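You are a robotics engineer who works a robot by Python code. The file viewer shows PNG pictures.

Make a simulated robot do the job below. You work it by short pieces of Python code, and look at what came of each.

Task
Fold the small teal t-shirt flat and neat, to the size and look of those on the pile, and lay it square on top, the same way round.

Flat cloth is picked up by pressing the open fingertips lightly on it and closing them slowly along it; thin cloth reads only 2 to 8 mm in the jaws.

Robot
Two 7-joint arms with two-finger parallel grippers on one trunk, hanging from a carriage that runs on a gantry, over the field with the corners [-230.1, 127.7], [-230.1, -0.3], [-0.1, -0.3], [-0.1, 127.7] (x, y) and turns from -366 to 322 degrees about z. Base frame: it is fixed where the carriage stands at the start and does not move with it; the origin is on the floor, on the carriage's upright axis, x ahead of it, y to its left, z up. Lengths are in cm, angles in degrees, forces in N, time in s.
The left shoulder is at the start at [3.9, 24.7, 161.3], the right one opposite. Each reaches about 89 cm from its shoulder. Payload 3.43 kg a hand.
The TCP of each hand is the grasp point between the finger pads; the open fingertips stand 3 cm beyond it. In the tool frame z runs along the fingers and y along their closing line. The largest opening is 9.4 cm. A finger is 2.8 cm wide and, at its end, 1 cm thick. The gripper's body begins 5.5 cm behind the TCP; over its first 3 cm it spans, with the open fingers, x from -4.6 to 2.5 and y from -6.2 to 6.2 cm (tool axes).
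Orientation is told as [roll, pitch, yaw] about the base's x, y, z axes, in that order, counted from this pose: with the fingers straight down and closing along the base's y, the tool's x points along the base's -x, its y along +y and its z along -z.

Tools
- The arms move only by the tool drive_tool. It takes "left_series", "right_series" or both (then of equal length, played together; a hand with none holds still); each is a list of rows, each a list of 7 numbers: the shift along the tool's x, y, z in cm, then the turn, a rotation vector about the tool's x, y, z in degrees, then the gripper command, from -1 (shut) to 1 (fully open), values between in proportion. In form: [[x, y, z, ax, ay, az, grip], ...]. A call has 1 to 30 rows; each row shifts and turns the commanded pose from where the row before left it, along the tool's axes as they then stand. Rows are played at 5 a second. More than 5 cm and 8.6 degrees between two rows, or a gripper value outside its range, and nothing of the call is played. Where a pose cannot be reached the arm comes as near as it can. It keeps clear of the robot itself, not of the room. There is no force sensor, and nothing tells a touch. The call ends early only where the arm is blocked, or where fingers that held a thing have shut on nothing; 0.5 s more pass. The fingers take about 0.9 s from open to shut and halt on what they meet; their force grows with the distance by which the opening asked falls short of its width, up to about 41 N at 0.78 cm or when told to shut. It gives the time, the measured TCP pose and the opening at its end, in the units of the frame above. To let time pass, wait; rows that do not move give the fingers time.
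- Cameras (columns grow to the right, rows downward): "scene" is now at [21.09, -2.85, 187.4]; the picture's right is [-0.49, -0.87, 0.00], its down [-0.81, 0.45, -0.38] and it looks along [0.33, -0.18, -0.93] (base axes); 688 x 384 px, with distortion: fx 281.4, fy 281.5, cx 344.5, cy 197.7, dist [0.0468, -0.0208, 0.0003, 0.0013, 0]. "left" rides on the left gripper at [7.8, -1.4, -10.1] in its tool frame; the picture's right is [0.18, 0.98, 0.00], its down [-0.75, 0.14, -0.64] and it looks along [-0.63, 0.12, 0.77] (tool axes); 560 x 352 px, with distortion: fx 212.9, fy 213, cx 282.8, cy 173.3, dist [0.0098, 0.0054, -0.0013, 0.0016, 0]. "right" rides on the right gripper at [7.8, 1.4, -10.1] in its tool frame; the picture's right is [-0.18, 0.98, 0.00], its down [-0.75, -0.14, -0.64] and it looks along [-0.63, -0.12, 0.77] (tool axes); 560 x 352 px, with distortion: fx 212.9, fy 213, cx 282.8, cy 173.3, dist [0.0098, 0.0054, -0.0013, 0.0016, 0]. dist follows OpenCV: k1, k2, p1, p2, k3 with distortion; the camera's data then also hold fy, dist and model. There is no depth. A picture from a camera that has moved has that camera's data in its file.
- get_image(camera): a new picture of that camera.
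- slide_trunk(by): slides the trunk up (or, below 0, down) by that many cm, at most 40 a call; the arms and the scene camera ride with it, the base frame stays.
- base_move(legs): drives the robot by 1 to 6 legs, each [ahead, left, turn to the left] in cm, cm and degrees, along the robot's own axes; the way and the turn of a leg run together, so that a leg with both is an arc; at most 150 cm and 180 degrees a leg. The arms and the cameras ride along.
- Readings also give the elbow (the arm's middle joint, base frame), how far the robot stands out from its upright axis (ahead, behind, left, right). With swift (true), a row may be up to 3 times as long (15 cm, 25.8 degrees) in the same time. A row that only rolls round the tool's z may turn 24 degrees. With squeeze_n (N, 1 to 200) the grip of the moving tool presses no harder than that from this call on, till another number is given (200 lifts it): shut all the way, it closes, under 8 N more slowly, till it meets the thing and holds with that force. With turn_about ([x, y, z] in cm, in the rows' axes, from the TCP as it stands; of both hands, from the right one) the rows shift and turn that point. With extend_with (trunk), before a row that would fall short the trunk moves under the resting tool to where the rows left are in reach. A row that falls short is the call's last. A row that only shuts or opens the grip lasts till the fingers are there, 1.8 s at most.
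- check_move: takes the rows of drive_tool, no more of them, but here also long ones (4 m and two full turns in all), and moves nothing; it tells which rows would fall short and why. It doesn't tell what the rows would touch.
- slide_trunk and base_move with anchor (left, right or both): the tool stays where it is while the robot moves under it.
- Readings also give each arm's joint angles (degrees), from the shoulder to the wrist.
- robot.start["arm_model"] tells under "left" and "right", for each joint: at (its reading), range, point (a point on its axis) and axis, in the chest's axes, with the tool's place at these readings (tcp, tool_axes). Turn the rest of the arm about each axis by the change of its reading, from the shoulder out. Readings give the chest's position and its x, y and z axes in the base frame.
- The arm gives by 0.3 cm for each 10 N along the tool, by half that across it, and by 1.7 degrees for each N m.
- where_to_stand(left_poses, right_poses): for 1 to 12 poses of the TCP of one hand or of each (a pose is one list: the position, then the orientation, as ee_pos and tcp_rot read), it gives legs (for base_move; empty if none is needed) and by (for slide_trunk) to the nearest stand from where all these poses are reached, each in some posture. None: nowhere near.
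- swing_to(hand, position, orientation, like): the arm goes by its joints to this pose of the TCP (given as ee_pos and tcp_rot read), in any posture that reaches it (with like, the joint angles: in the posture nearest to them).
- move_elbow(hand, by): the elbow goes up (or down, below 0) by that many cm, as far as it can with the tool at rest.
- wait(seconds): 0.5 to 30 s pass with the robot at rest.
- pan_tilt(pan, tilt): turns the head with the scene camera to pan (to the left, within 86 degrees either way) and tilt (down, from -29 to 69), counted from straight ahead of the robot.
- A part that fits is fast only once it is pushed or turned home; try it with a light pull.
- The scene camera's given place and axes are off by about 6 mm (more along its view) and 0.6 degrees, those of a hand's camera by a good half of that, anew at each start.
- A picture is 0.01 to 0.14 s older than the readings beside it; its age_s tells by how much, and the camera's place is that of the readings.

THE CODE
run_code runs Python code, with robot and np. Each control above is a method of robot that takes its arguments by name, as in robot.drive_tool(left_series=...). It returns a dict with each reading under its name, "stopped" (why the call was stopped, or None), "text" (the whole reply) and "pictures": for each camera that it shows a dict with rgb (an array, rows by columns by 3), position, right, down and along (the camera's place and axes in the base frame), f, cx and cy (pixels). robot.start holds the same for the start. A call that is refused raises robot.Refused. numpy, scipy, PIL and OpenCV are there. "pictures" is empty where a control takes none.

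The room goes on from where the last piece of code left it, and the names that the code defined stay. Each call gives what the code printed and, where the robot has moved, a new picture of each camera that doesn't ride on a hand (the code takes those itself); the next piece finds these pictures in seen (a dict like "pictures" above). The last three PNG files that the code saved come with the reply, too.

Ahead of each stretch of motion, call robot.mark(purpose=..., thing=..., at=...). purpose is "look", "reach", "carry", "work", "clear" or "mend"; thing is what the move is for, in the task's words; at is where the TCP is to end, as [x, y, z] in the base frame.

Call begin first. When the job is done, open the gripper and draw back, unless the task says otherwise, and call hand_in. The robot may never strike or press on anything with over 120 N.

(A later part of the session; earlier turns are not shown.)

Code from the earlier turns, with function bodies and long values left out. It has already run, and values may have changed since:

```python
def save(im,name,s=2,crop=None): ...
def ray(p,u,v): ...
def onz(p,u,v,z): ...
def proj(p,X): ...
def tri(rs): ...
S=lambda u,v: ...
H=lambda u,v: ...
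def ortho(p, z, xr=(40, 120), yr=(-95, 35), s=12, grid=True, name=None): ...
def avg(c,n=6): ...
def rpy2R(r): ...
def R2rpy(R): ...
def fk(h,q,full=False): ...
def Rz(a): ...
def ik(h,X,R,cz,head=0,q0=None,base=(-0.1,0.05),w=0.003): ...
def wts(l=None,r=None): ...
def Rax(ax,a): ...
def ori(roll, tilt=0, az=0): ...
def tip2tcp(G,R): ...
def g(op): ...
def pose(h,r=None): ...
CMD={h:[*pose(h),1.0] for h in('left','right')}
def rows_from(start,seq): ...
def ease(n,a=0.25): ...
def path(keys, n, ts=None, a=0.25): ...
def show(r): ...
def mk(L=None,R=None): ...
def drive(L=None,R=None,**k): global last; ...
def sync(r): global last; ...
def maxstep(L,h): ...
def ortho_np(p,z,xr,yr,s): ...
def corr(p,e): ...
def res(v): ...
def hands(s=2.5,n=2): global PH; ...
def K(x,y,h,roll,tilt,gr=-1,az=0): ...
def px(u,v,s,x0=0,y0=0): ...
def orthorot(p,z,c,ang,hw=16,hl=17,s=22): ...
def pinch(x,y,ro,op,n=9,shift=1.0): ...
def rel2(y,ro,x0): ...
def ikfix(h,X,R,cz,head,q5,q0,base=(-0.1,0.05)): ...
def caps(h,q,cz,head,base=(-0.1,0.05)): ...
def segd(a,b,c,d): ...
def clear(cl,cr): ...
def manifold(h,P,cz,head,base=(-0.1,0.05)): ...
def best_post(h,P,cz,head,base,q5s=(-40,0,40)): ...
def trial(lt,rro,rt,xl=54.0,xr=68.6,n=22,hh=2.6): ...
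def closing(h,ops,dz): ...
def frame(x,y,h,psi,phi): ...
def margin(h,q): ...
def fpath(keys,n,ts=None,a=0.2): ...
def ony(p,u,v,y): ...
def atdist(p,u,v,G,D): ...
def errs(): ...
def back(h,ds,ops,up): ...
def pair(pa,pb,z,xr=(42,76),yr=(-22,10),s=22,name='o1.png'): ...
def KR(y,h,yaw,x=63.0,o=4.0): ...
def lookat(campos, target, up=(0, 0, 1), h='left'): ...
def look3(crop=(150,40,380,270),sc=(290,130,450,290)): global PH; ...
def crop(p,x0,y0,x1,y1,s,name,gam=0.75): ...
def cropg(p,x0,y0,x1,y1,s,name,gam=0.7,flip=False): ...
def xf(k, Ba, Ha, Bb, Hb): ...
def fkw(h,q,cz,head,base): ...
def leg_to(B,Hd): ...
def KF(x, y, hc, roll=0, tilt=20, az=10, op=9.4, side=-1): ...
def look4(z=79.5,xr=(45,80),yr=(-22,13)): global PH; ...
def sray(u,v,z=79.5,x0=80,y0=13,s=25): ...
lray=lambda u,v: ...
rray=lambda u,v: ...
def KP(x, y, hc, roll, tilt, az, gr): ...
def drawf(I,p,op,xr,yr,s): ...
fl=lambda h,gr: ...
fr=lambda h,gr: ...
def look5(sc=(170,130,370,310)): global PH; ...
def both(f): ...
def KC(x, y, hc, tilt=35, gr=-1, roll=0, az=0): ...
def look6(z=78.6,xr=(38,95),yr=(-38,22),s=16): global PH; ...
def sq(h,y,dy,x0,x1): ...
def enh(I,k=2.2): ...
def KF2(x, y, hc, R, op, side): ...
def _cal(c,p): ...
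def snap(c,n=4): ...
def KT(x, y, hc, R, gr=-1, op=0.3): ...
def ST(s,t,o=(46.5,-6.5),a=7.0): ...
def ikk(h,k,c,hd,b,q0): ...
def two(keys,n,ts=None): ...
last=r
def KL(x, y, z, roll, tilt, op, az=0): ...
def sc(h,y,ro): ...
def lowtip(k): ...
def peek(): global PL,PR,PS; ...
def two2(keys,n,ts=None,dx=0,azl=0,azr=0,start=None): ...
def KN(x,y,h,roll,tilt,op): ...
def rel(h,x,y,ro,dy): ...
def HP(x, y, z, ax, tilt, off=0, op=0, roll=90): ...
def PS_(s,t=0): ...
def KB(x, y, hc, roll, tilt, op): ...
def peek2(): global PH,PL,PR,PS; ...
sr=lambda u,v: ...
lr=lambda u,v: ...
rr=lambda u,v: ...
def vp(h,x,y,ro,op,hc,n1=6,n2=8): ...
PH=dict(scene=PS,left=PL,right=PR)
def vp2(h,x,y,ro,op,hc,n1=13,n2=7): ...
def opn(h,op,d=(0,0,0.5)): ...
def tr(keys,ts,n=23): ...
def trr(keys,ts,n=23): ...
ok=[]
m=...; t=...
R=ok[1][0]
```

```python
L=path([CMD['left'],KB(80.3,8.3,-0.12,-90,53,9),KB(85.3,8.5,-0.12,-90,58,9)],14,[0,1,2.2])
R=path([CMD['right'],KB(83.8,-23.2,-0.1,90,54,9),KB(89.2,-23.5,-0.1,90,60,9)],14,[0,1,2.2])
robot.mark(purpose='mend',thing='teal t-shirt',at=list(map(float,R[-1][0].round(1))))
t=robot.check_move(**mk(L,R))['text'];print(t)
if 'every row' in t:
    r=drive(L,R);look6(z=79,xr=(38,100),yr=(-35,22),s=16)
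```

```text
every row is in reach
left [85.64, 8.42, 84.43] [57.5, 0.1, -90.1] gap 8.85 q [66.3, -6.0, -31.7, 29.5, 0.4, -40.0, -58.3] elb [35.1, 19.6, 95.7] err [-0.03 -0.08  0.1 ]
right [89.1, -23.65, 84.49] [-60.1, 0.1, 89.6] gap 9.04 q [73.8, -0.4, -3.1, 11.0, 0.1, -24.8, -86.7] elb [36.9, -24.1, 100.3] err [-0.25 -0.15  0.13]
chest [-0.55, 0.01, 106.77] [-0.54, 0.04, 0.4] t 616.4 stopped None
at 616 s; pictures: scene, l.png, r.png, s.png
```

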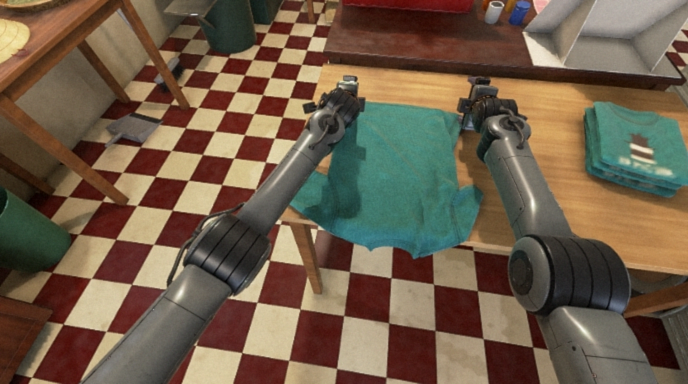

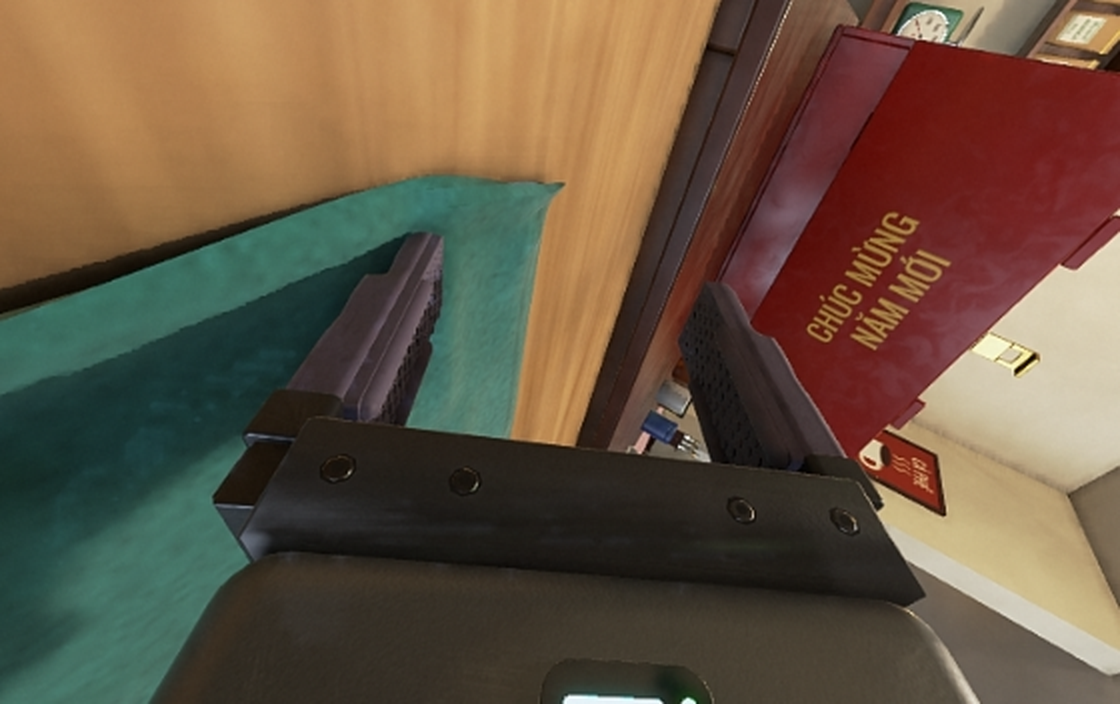

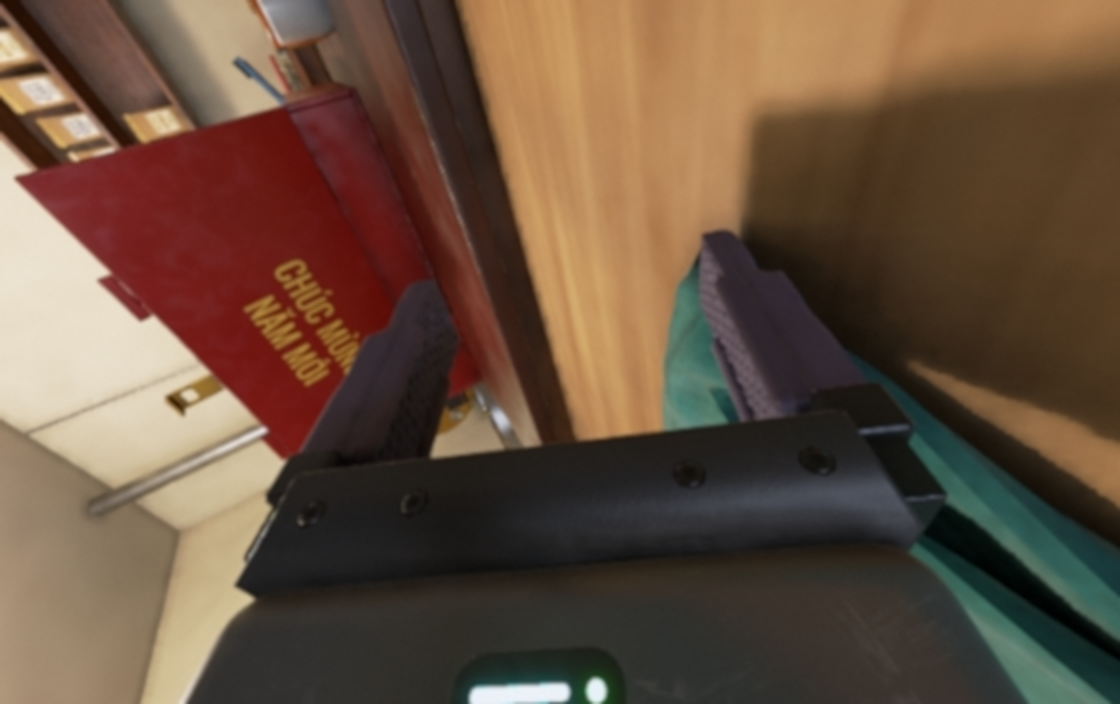

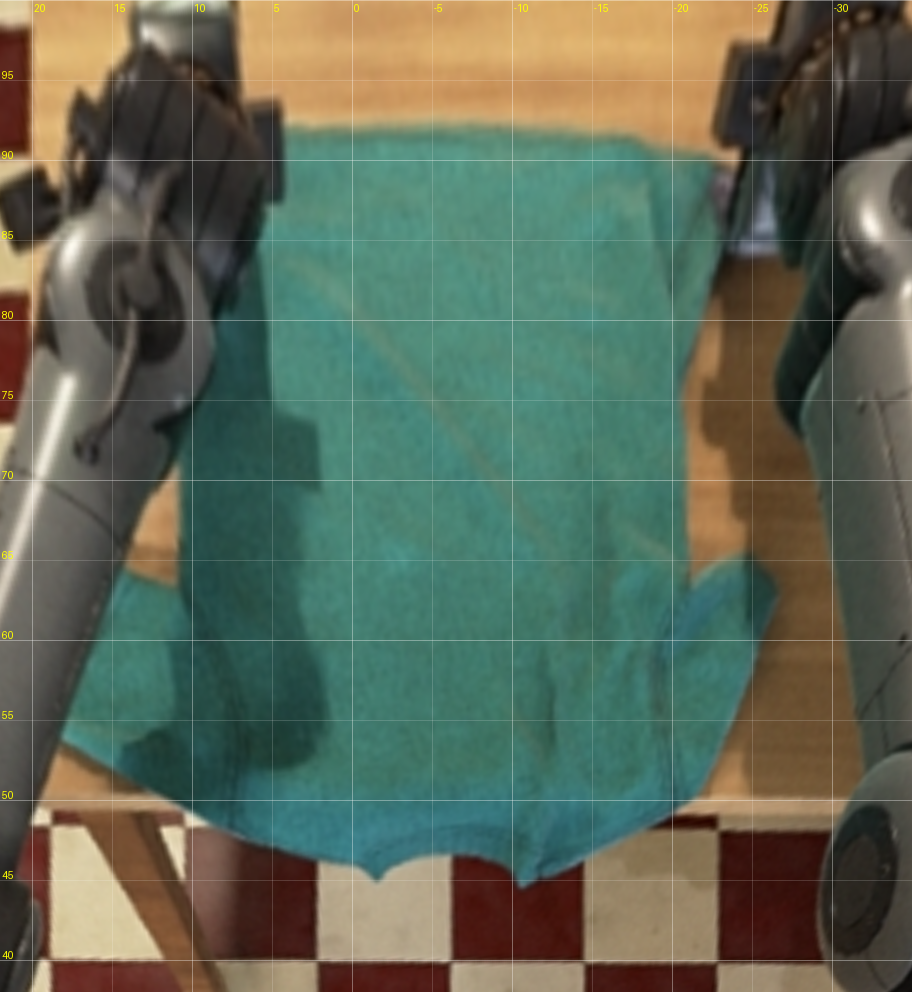

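```python
robot.mark(purpose='mend',thing='right sleeve of the teal t-shirt',at=[62,-25,88])
r=robot.slide_trunk(by=16);sync(r)
L=path([CMD['left'],K(72,11,14,-90,36,g(4)),K(60,13,6,-90,18,g(0.5))],15,[0,1,2])
R=path([CMD['right'],K(73,-25,14,90,36,g(6)),K(61.5,-25.5,7,90,10,g(4))],15,[0,1,2])
t=robot.check_move(**mk(L,R))['text'];print(t,maxstep(L,'left'),maxstep(R,'right'))
if 'every row' in t:
    r=drive(L,R);look6(z=79,xr=(38,100),yr=(-35,22),s=16)
```

```text
every row is in reach (np.float64(2.83), np.float64(3.6)) (np.float64(3.31), np.float64(4.29))
left [59.12, 12.92, 87.08] [18.1, -0.3, -90.1] gap 0.46 q [24.9, -3.6, -10.6, 88.8, -17.4, -96.4, -62.0] elb [20.3, 22.0, 93.5] err [ 0.05 -0.08  0.03]
right [61.13, -25.63, 88.41] [-10.2, 0.2, 90.2] gap 3.95 q [30.8, -0.3, 3.7, 83.1, -7.7, -103.7, -85.8] elb [23.5, -24.51, 95.4] err [ 0.15 -0.13  0.26]
chest [-0.58, 0.01, 122.87] [-0.54, 0.04, 0.4] t 623.4 stopped None
at 623 s; pictures: scene, l.png, r.png, s.png
```

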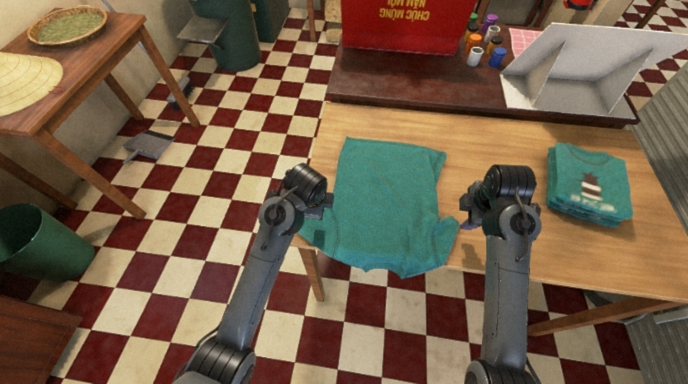

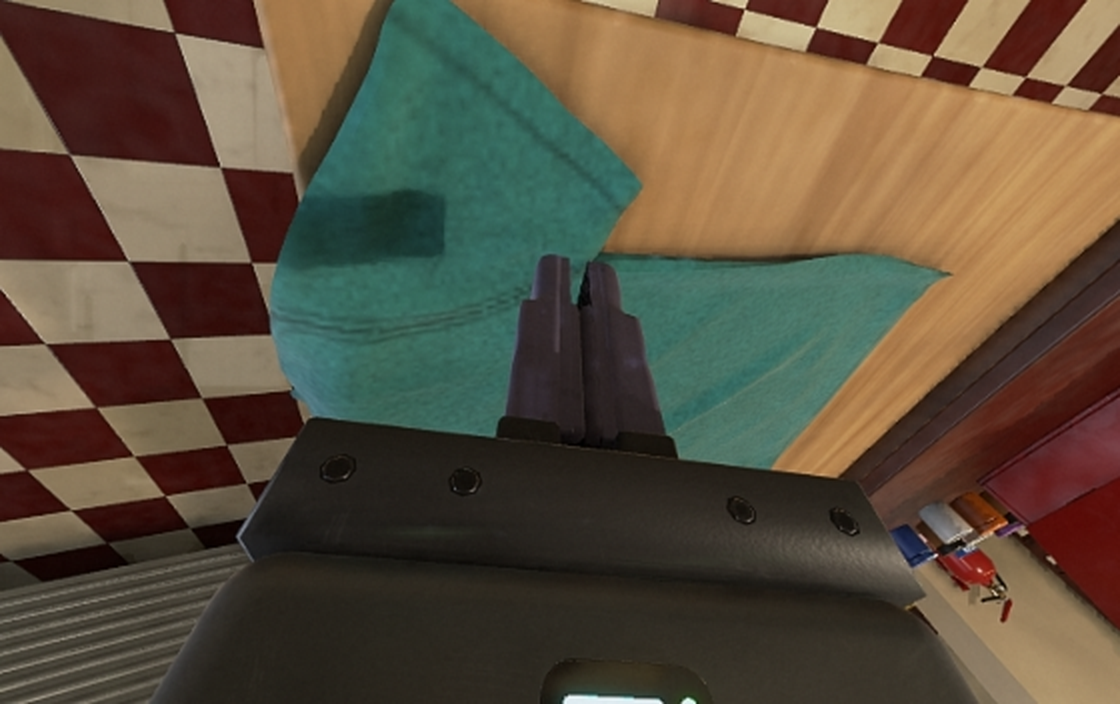

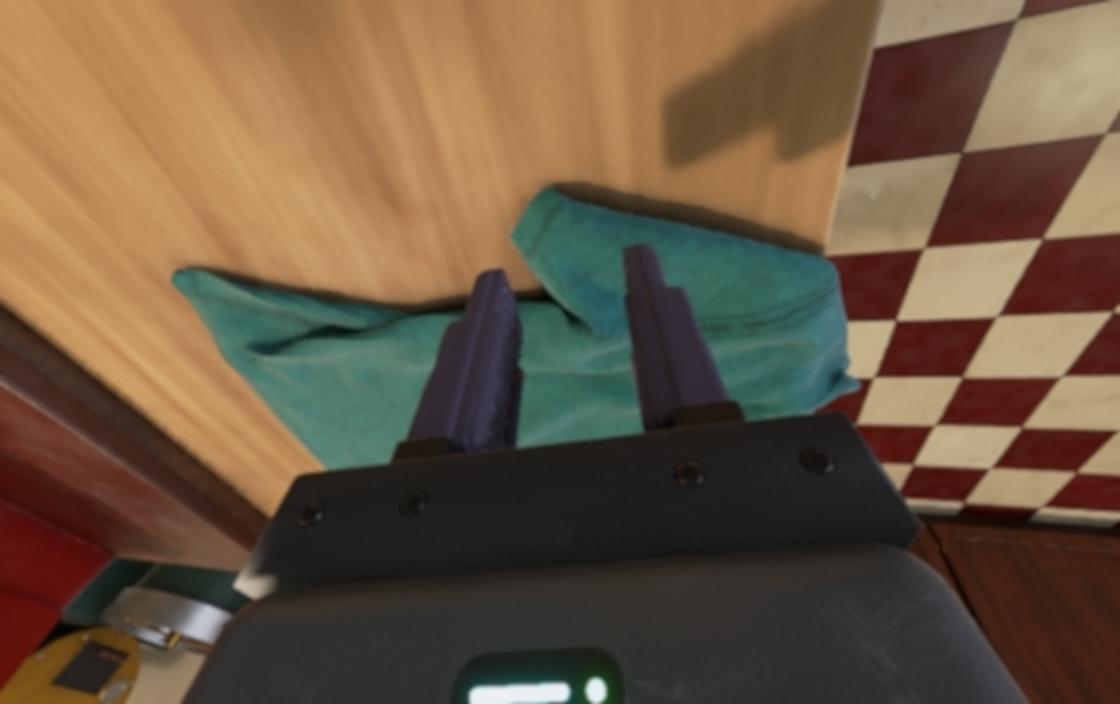

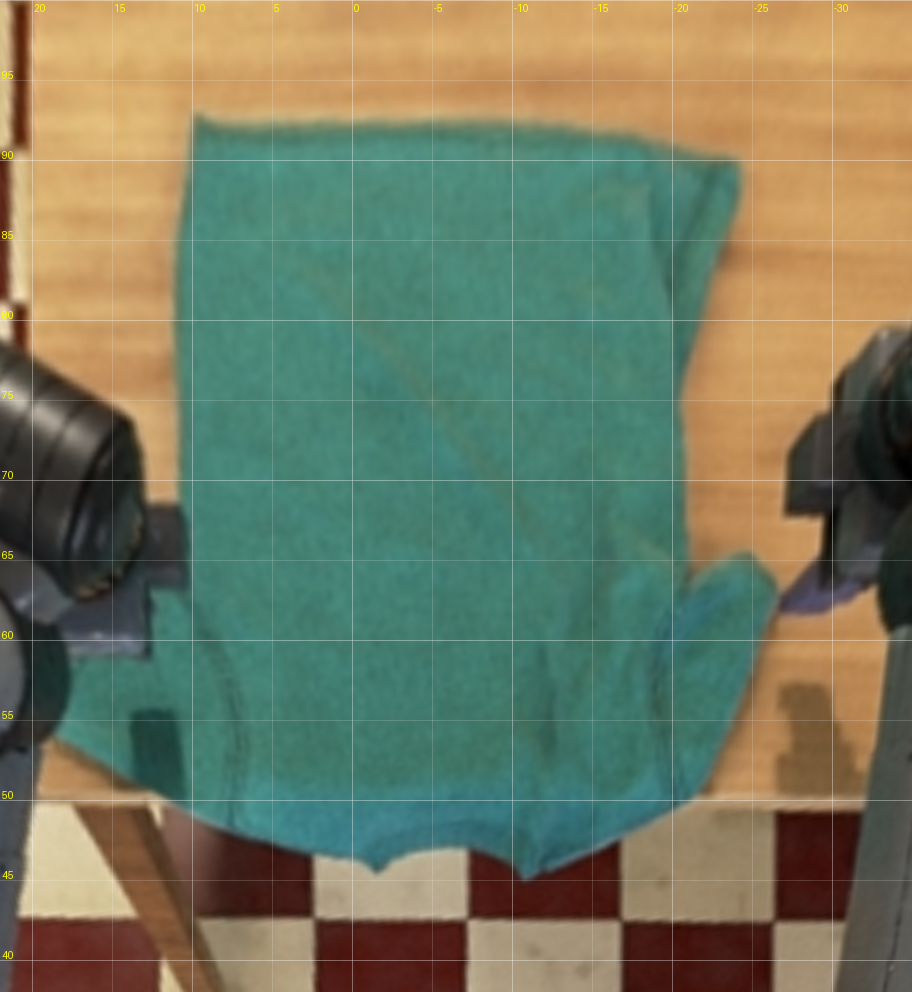

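```python
import linecache
look6(78.3,(35,105),(-40,30),10)
```

```text
at 623 s; pictures: l.png, r.png, s.png
```

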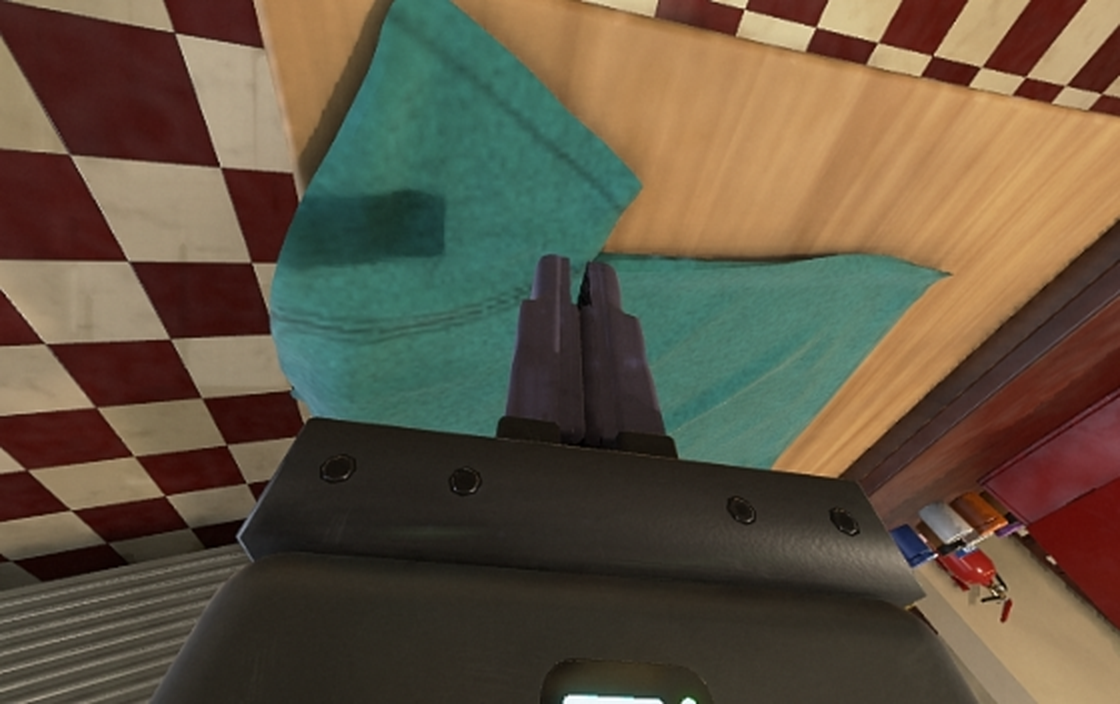

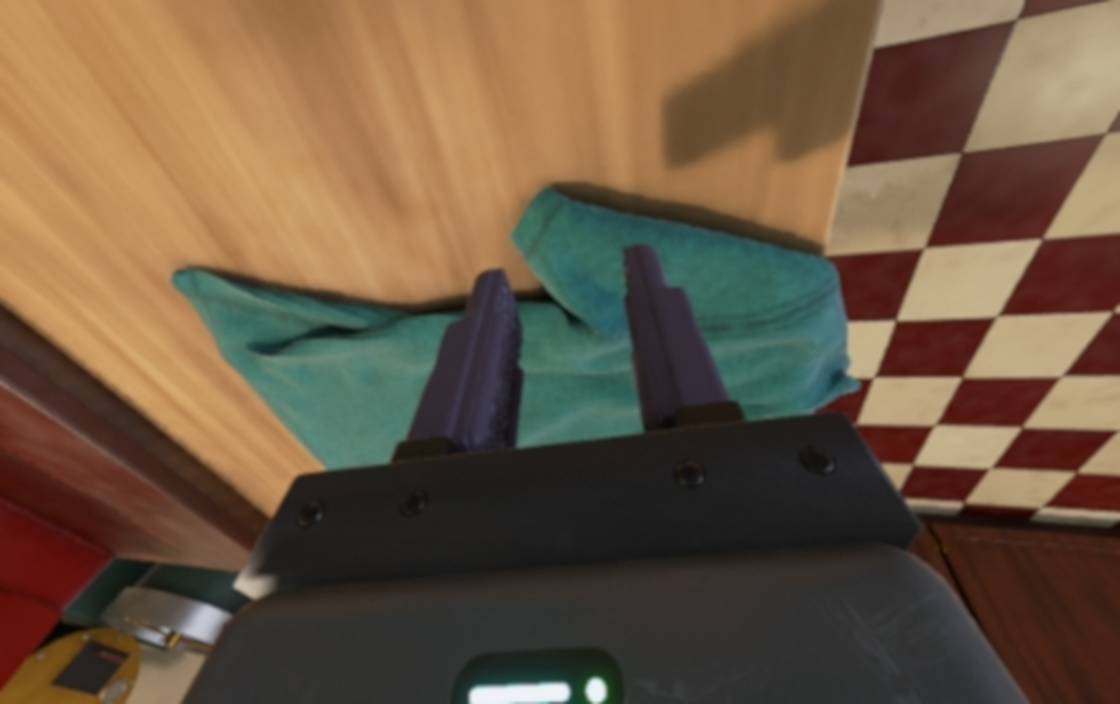

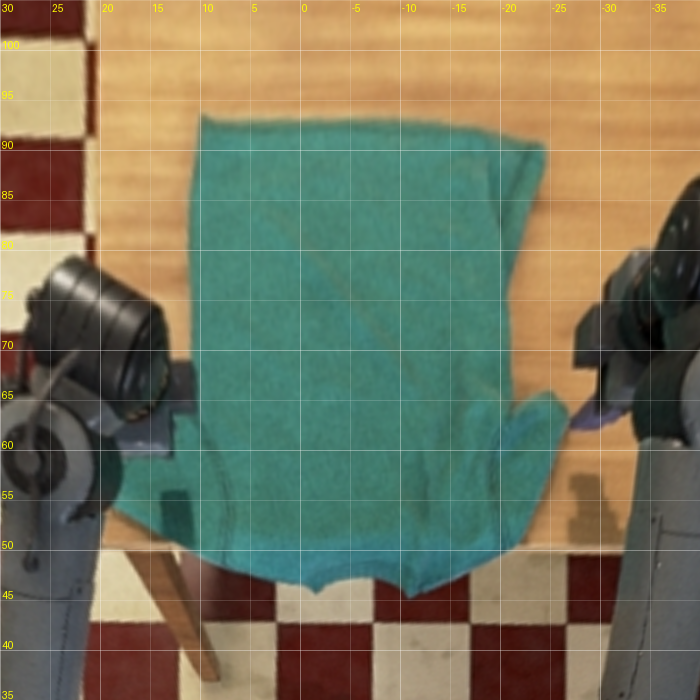

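```python
enh(ortho(PH['right'],79.0,(44,80),(-34,-8),28),1.6).save('r.png')
enh(ortho(PH['left'],78.7,(44,80),(-2,24),28),1.6).save('l.png')
enh(ortho(PH['scene'],78.6,(42,98),(-32,22),18),2.2).save('s.png')
print(last['left_joint angles'],last['right_joint angles'])
```

```text
[24.9, -3.6, -10.6, 88.8, -17.4, -96.4, -62.0] [30.8, -0.3, 3.7, 83.1, -7.7, -103.7, -85.8]
at 623 s; pictures: r.png, l.png, s.png
```

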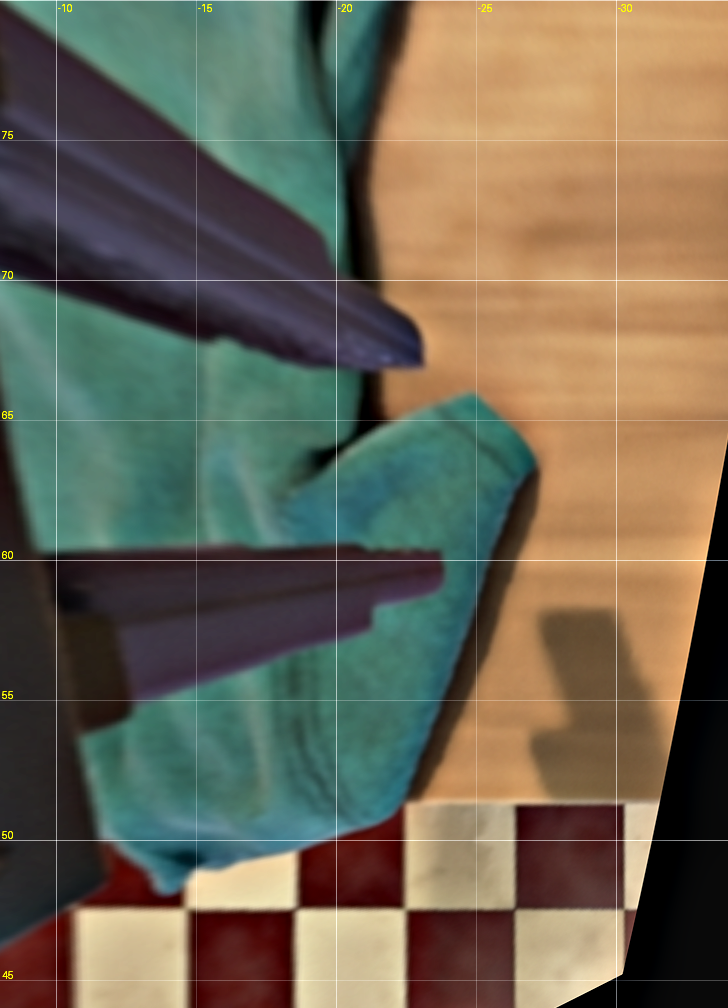

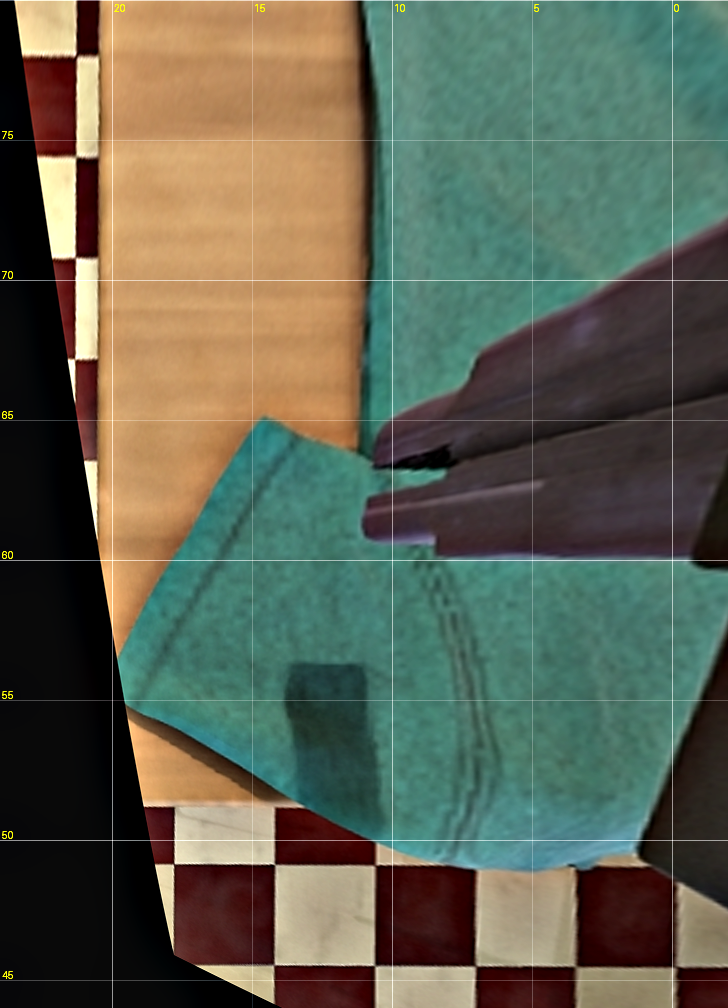

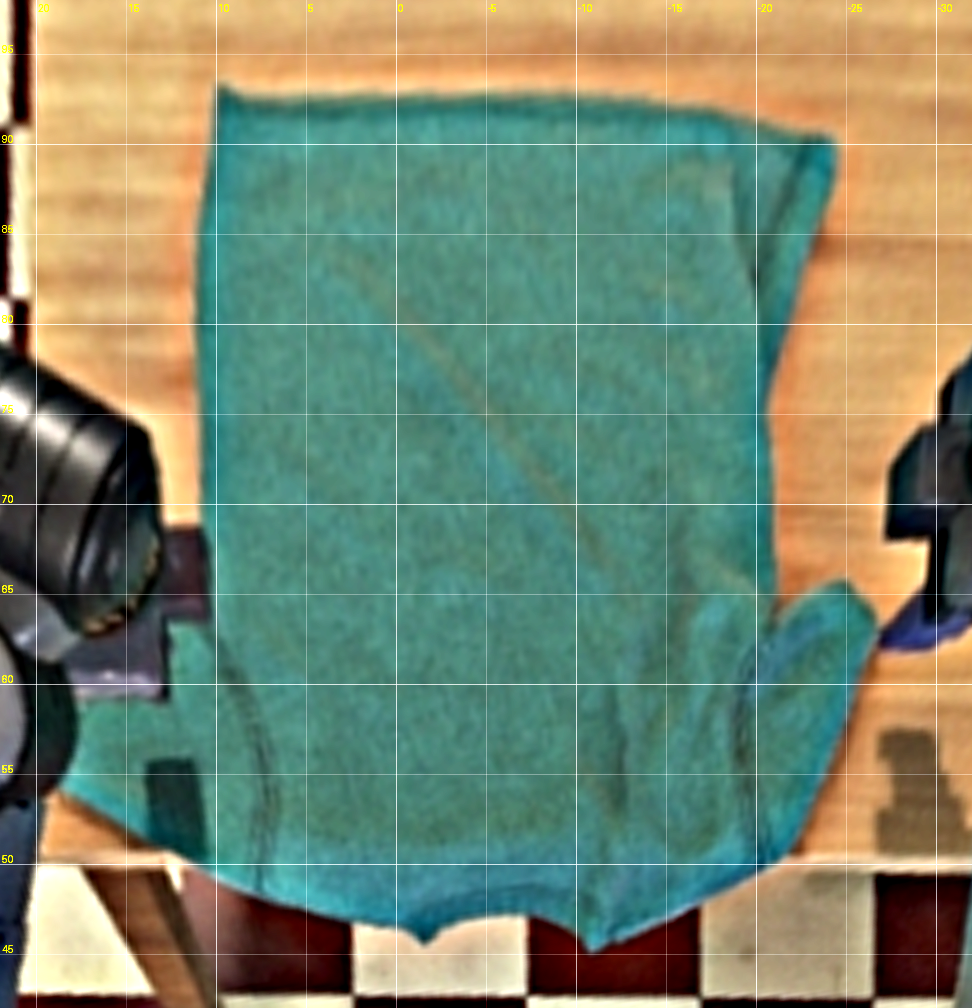

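```python
PnR=np.array([59.2,-22.5]);PnL=np.array([55.65,17.25])
for az in (-21,-30,-38,-45):
    KF2(*PnR,0.2,ori(-21,15,az),4.0,1);print(az,round(KF2.other,2))
RrR=ori(-21,15,-35);RrL=ori(-29,15,-29)
n=19
AR=path([CMD['right'],KF2(*PnR,3.2,RrR,4.0,1),KF2(*PnR,0.18,RrR,4.0,1)],n,ts=[0,0.8,1]);print(KF2.other)
AL=path([CMD['left'],KF2(*PnL,3.0,RrL,3.4,-1),KF2(*PnL,-0.06,RrL,3.4,-1)],n,ts=[0,0.8,1])
BR=[KF2(*PnR,h,RrR,o,1) for o,h in((3.45,0.16),(2.9,0.14),(2.35,0.14),(1.85,0.16),(1.35,0.2))]
k=KF2(*PnR,0.27,RrR,0.7,1);BR+=[(k[0],k[1],-1),(k[0]+[0,0,0.01],k[1],-1)]
BL=[KF2(*PnL,h,RrL,o,-1) for o,h in((3.0,-0.06),(2.6,-0.06),(2.2,-0.06),(1.8,-0.06),(1.35,-0.04))]
k=KF2(*PnL,0.02,RrL,0.5,-1);BL+=[(k[0],k[1],-1),(k[0]+[0,0,0.01],k[1],-1)]
print(maxstep(AL+BL,'left'),maxstep(AR+BR,'right'));t=robot.check_move(**mk(AL+BL,AR+BR))['text'];print(t[:700])
```

```text
-21 0.0
-30 0.2
-38 0.38
-45 0.53
0.31306997004248815
(np.float64(0.89), np.float64(5.11)) (np.float64(0.87), np.float64(9.01))
right hand would fall short: row 11, 12, 13, 14, 15, 16, 17, 18, 19, 20, 21, 22, 23, 24, 25, 26 (row 11: the arm would meet the robot's body; short by 0.4 cm and 8.0 degrees; another posture of the arm reaches the last pose; with extend_with the robot looks for a place from which the rows are in reach)
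at 623 s; pictures: scene
```

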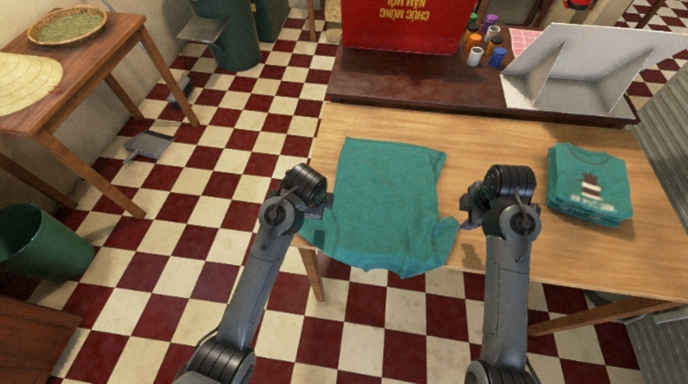

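```python
def build(tR,aR,tL,n=21):
    global RrR,RrL
    RrR=ori(-21,tR,aR);RrL=ori(-29,tL,-29)
    AR=path([CMD['right'],KF2(*PnR,3.2,RrR,4.0,1),KF2(*PnR,0.18,RrR,4.0,1)],n,ts=[0,0.82,1]);o=KF2.other
    AL=path([CMD['left'],KF2(*PnL,3.0,RrL,3.4,-1),KF2(*PnL,-0.06,RrL,3.4,-1)],n,ts=[0,0.82,1])
    BR=[KF2(*PnR,h,RrR,o_,1) for o_,h in((3.45,0.16),(2.9,0.14),(2.35,0.12),(1.85,0.12),(1.35,0.16))]
    k=KF2(*PnR,0.25,RrR,0.7,1);BR+=[(k[0],k[1],-1),(k[0]+[0,0,0.01],k[1],-1)]
    BL=[KF2(*PnL,h,RrL,o_,-1) for o_,h in((3.0,-0.06),(2.6,-0.06),(2.2,-0.06),(1.8,-0.06),(1.35,-0.04))]
    k=KF2(*PnL,0.02,RrL,0.5,-1);BL+=[(k[0],k[1],-1),(k[0]+[0,0,0.01],k[1],-1)]
    return AL+BL,AR+BR,o
for tR,aR in ((18,-10),(22,-12),(26,-13),(30,-14)):
    L_,R_,o=build(tR,aR,15)
    print(tR,aR,round(o,2),maxstep(L_,'left'),maxstep(R_,'right'),robot.check_move(**mk(L_,R_))['text'][:260])
```

```text
18 -10 -0.29 (np.float64(0.86), np.float64(4.51)) (np.float64(0.83), np.float64(7.98)) every row is in reach
22 -12 -0.29 (np.float64(0.86), np.float64(4.51)) (np.float64(0.84), np.float64(7.99)) every row is in reach
26 -13 -0.31 (np.float64(0.86), np.float64(4.51)) (np.float64(0.84), np.float64(8.0)) every row is in reach
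30 -14 -0.3 (np.float64(0.86), np.float64(4.51)) (np.float64(0.83), np.float64(8.03)) every row is in reach
at 623 s; pictures: scene
```

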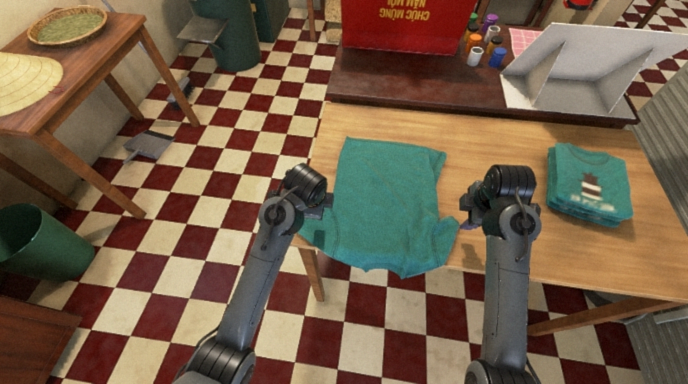

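```python
L_,R_,o=build(18,-10,15)
robot.mark(purpose='reach',thing='sleeves of the small teal t-shirt',at=[float(v) for v in R_[-1][0]])
r=drive(L_,R_)
look6(78.6,(42,98),(-32,22),18)
```

```text
left [55.11, 17.81, 81.52] [-0.1, -15.1, -28.9] gap 0.23 q [15.9, -7.0, -1.5, 92.5, 5.2, -95.3, -31.7] elb [15.6, 20.5, 91.4] err [ 0.02 -0.04  0.03]
right [58.29, -22.88, 81.94] [3.3, -17.7, -21.3] gap 0.23 q [21.9, 2.6, -15.0, 86.1, 43.0, -90.5, -7.7] elb [18.9, -25.3, 92.5] err [ 0.13 -0.21  0.22]
chest [-0.59, 0.02, 122.82] [-0.54, 0.04, 0.4] t 629.0 stopped None
at 629 s; pictures: scene, l.png, r.png, s.png
```

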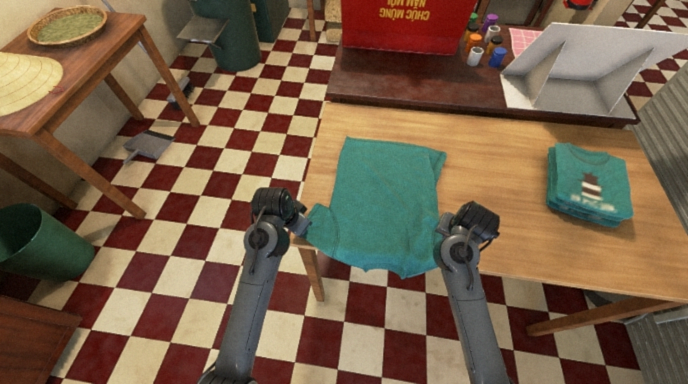

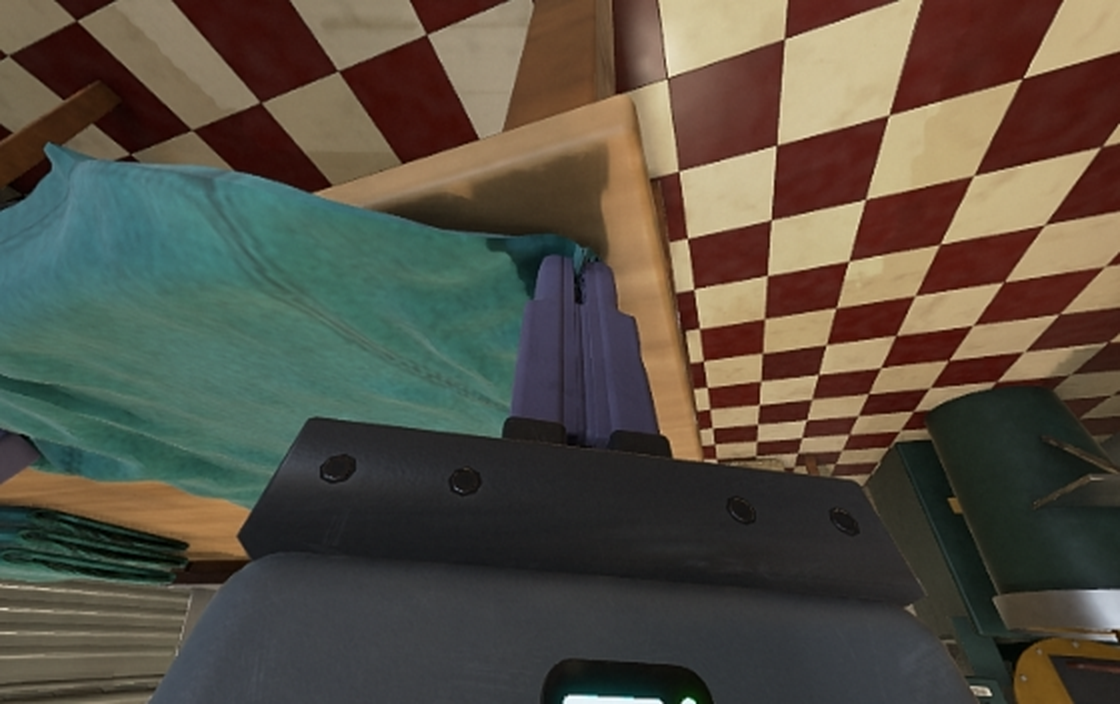

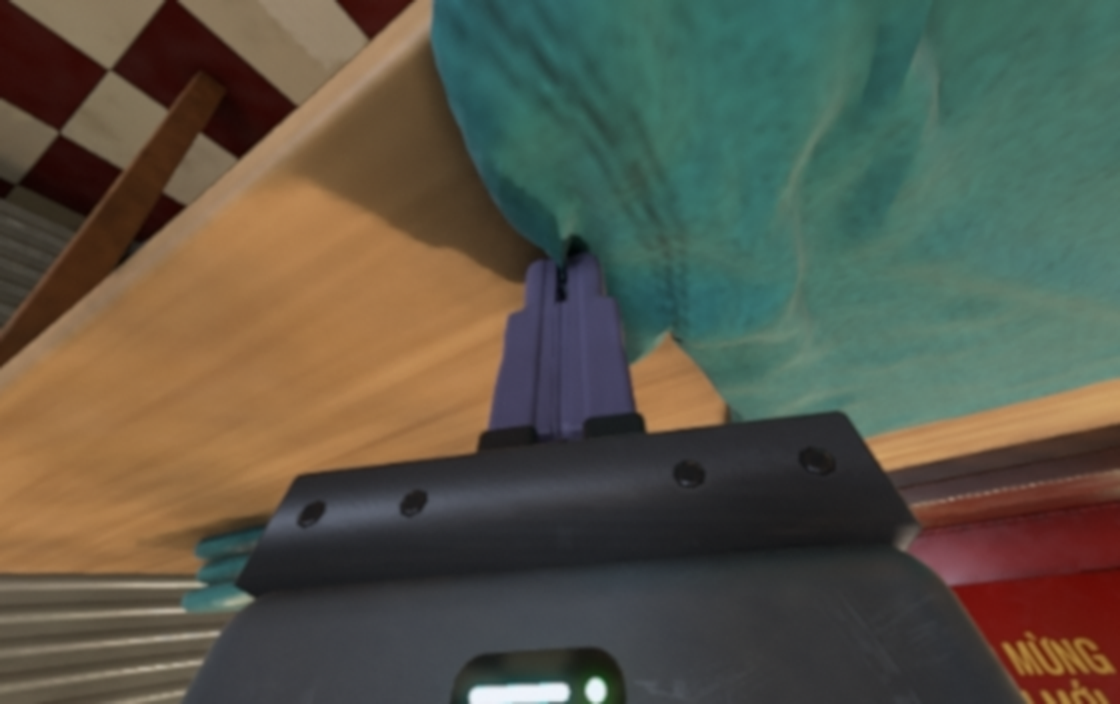

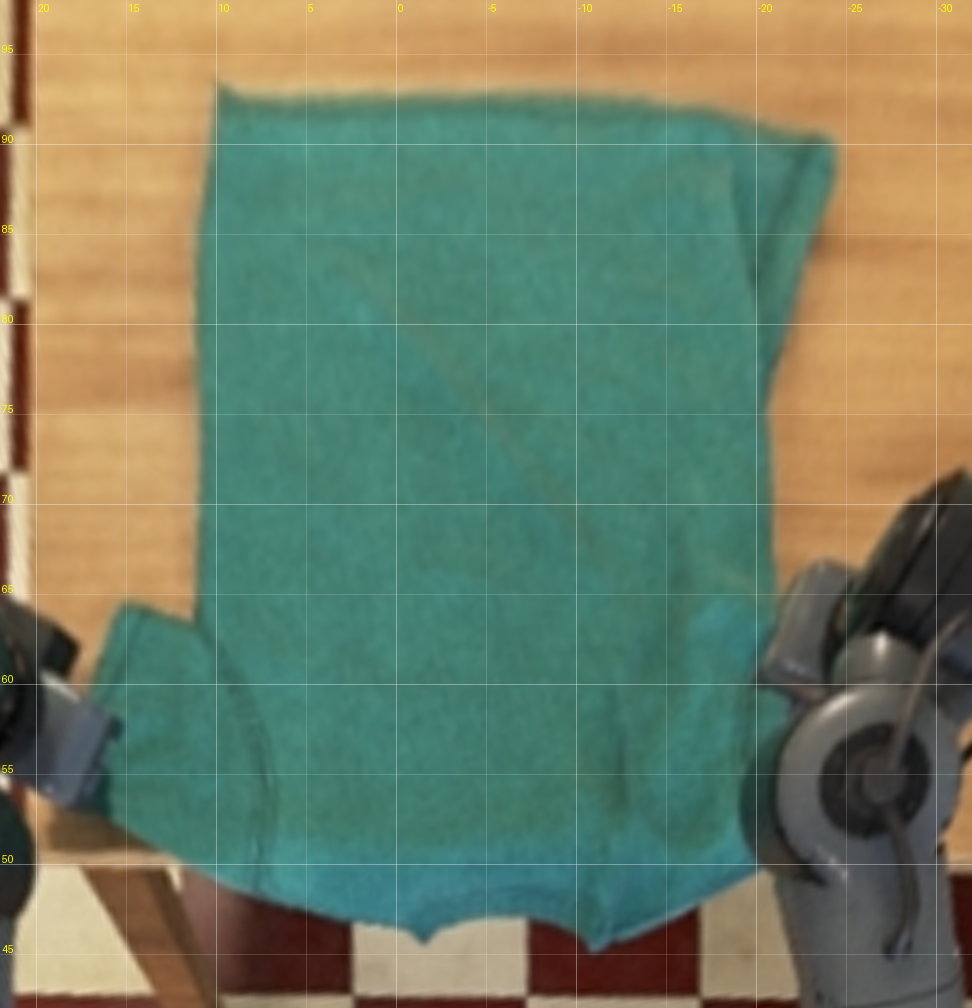

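```python
R_=path([CMD['right'],KT(59.0,-24.2,1.3,ori(-21,19,-11)),KT(58.8,-25.0,2.6,ori(-21,20,-12))],6)
print(maxstep(R_,'right'),robot.check_move(**mk(None,R_))['text'][:200])
robot.mark(purpose='work',thing='right sleeve of the small teal t-shirt',at=[float(v) for v in R_[-1][0]])
r=drive(None,R_)
look6(78.6,(42,98),(-32,22),18);enh(ortho(PH['scene'],78.6,(42,98),(-32,22),18),2.0).save('s.png')
```

```text
(np.float64(0.74), np.float64(0.43)) every row is in reach
left [55.13, 17.81, 81.54] [-0.1, -15.1, -28.9] gap 0.23 q [16.0, -7.0, -1.4, 92.5, 5.2, -95.2, -31.8] elb [15.6, 20.5, 91.4] err [ 0.04 -0.04  0.05]
right [57.87, -24.95, 84.37] [3.1, -19.4, -21.3] gap 0.23 q [21.4, 6.0, -15.2, 91.0, 43.2, -93.5, -7.9] elb [18.7, -27.2, 92.5] err [ 0.07 -0.16  0.22]
chest [-0.59, 0.02, 122.82] [-0.54, 0.04, 0.4] t 630.6 stopped None
at 631 s; pictures: scene, l.png, r.png, s.png
```

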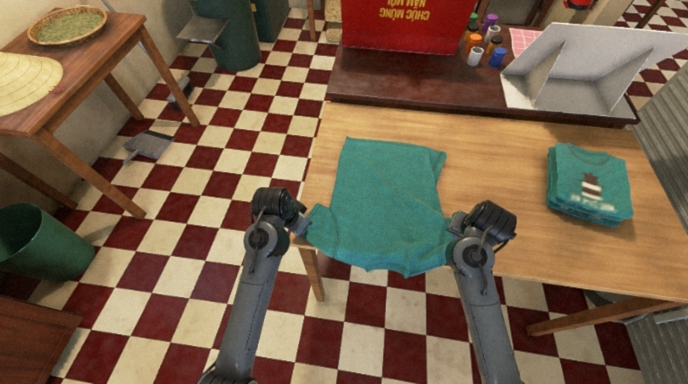

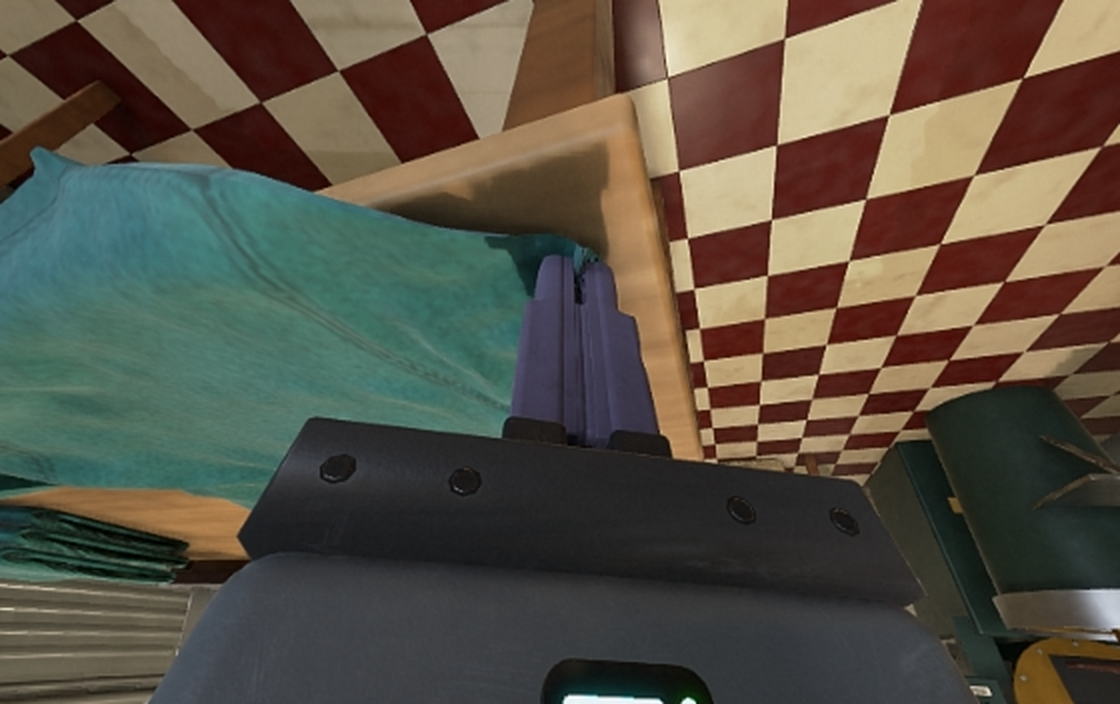

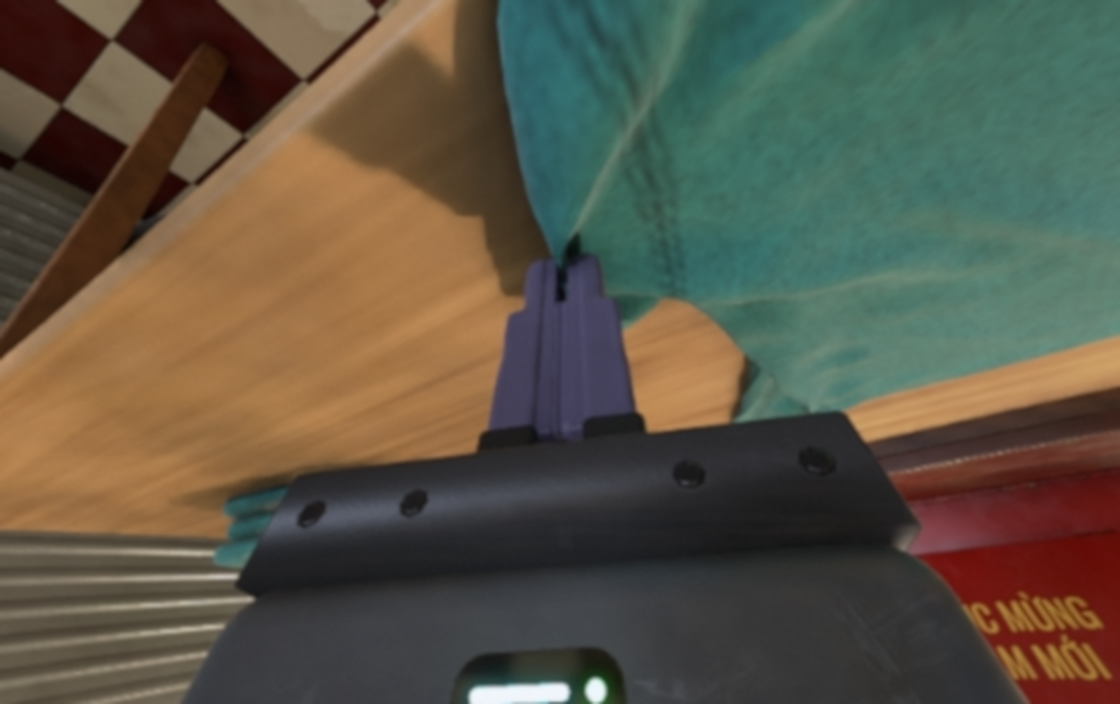

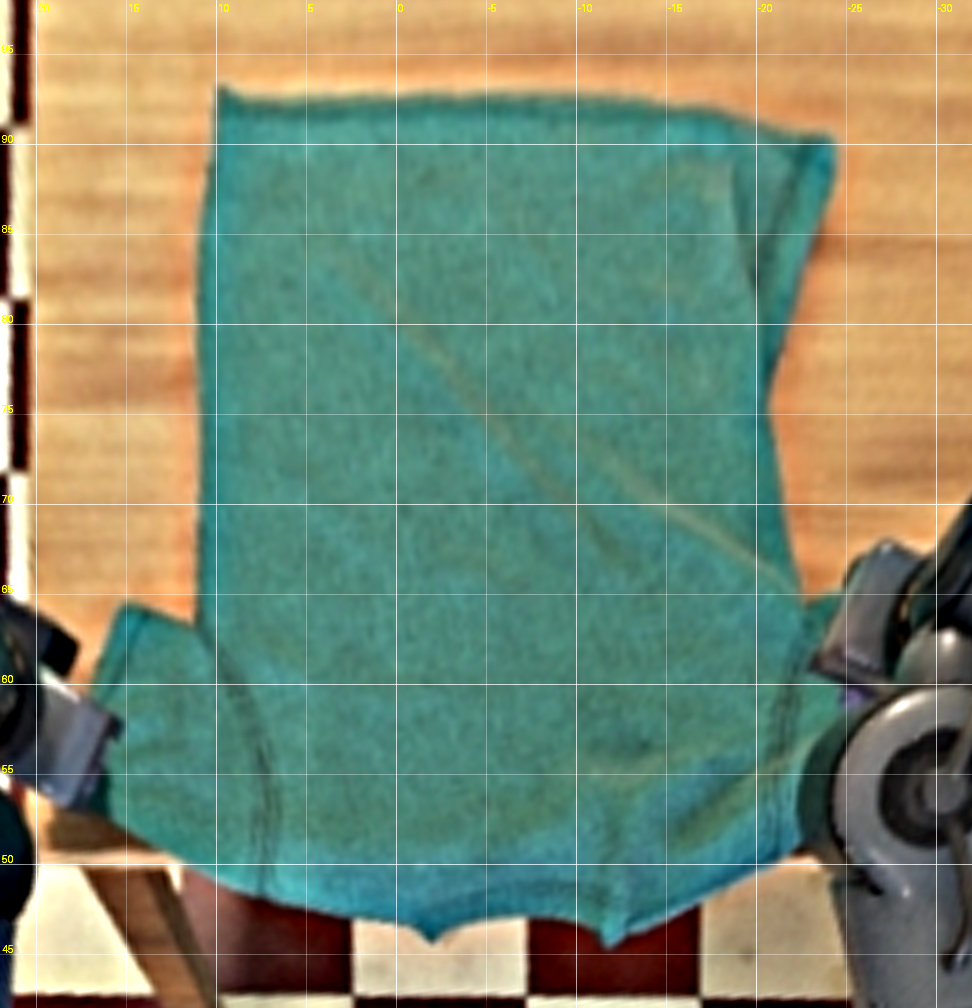

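```python
R_=path([CMD['right'],KT(58.3,-22.3,6.2,ori(-13,23,-6)),KT(57.8,-17.0,8.2,ori(0,27,2))],9)
print(maxstep(R_,'right'),robot.check_move(**mk(None,R_))['text'][:200])
robot.mark(purpose='work',thing='right side of the small teal t-shirt',at=[float(v) for v in R_[-1][0]])
r=drive(None,R_)
look6(78.6,(42,98),(-32,22),18);enh(ortho(PH['scene'],78.6,(42,98),(-32,22),18),2.0).save('s.png')
```

```text
(np.float64(1.59), np.float64(3.67)) every row is in reach
left [55.14, 17.81, 81.54] [-0.1, -15.1, -28.9] gap 0.23 q [16.0, -7.0, -1.4, 92.5, 5.2, -95.3, -31.8] elb [15.6, 20.5, 91.4] err [ 0.05 -0.04  0.05]
right [56.51, -17.26, 89.92] [0.7, -27.1, 0.2] gap 0.23 q [19.5, 5.5, -22.1, 103.1, 37.1, -94.7, -14.4] elb [17.5, -26.6, 91.9] err [ 0.07 -0.21  0.19]
chest [-0.6, 0.03, 122.82] [-0.54, 0.04, 0.4] t 633.0 stopped None
at 633 s; pictures: scene, l.png, r.png, s.png
```

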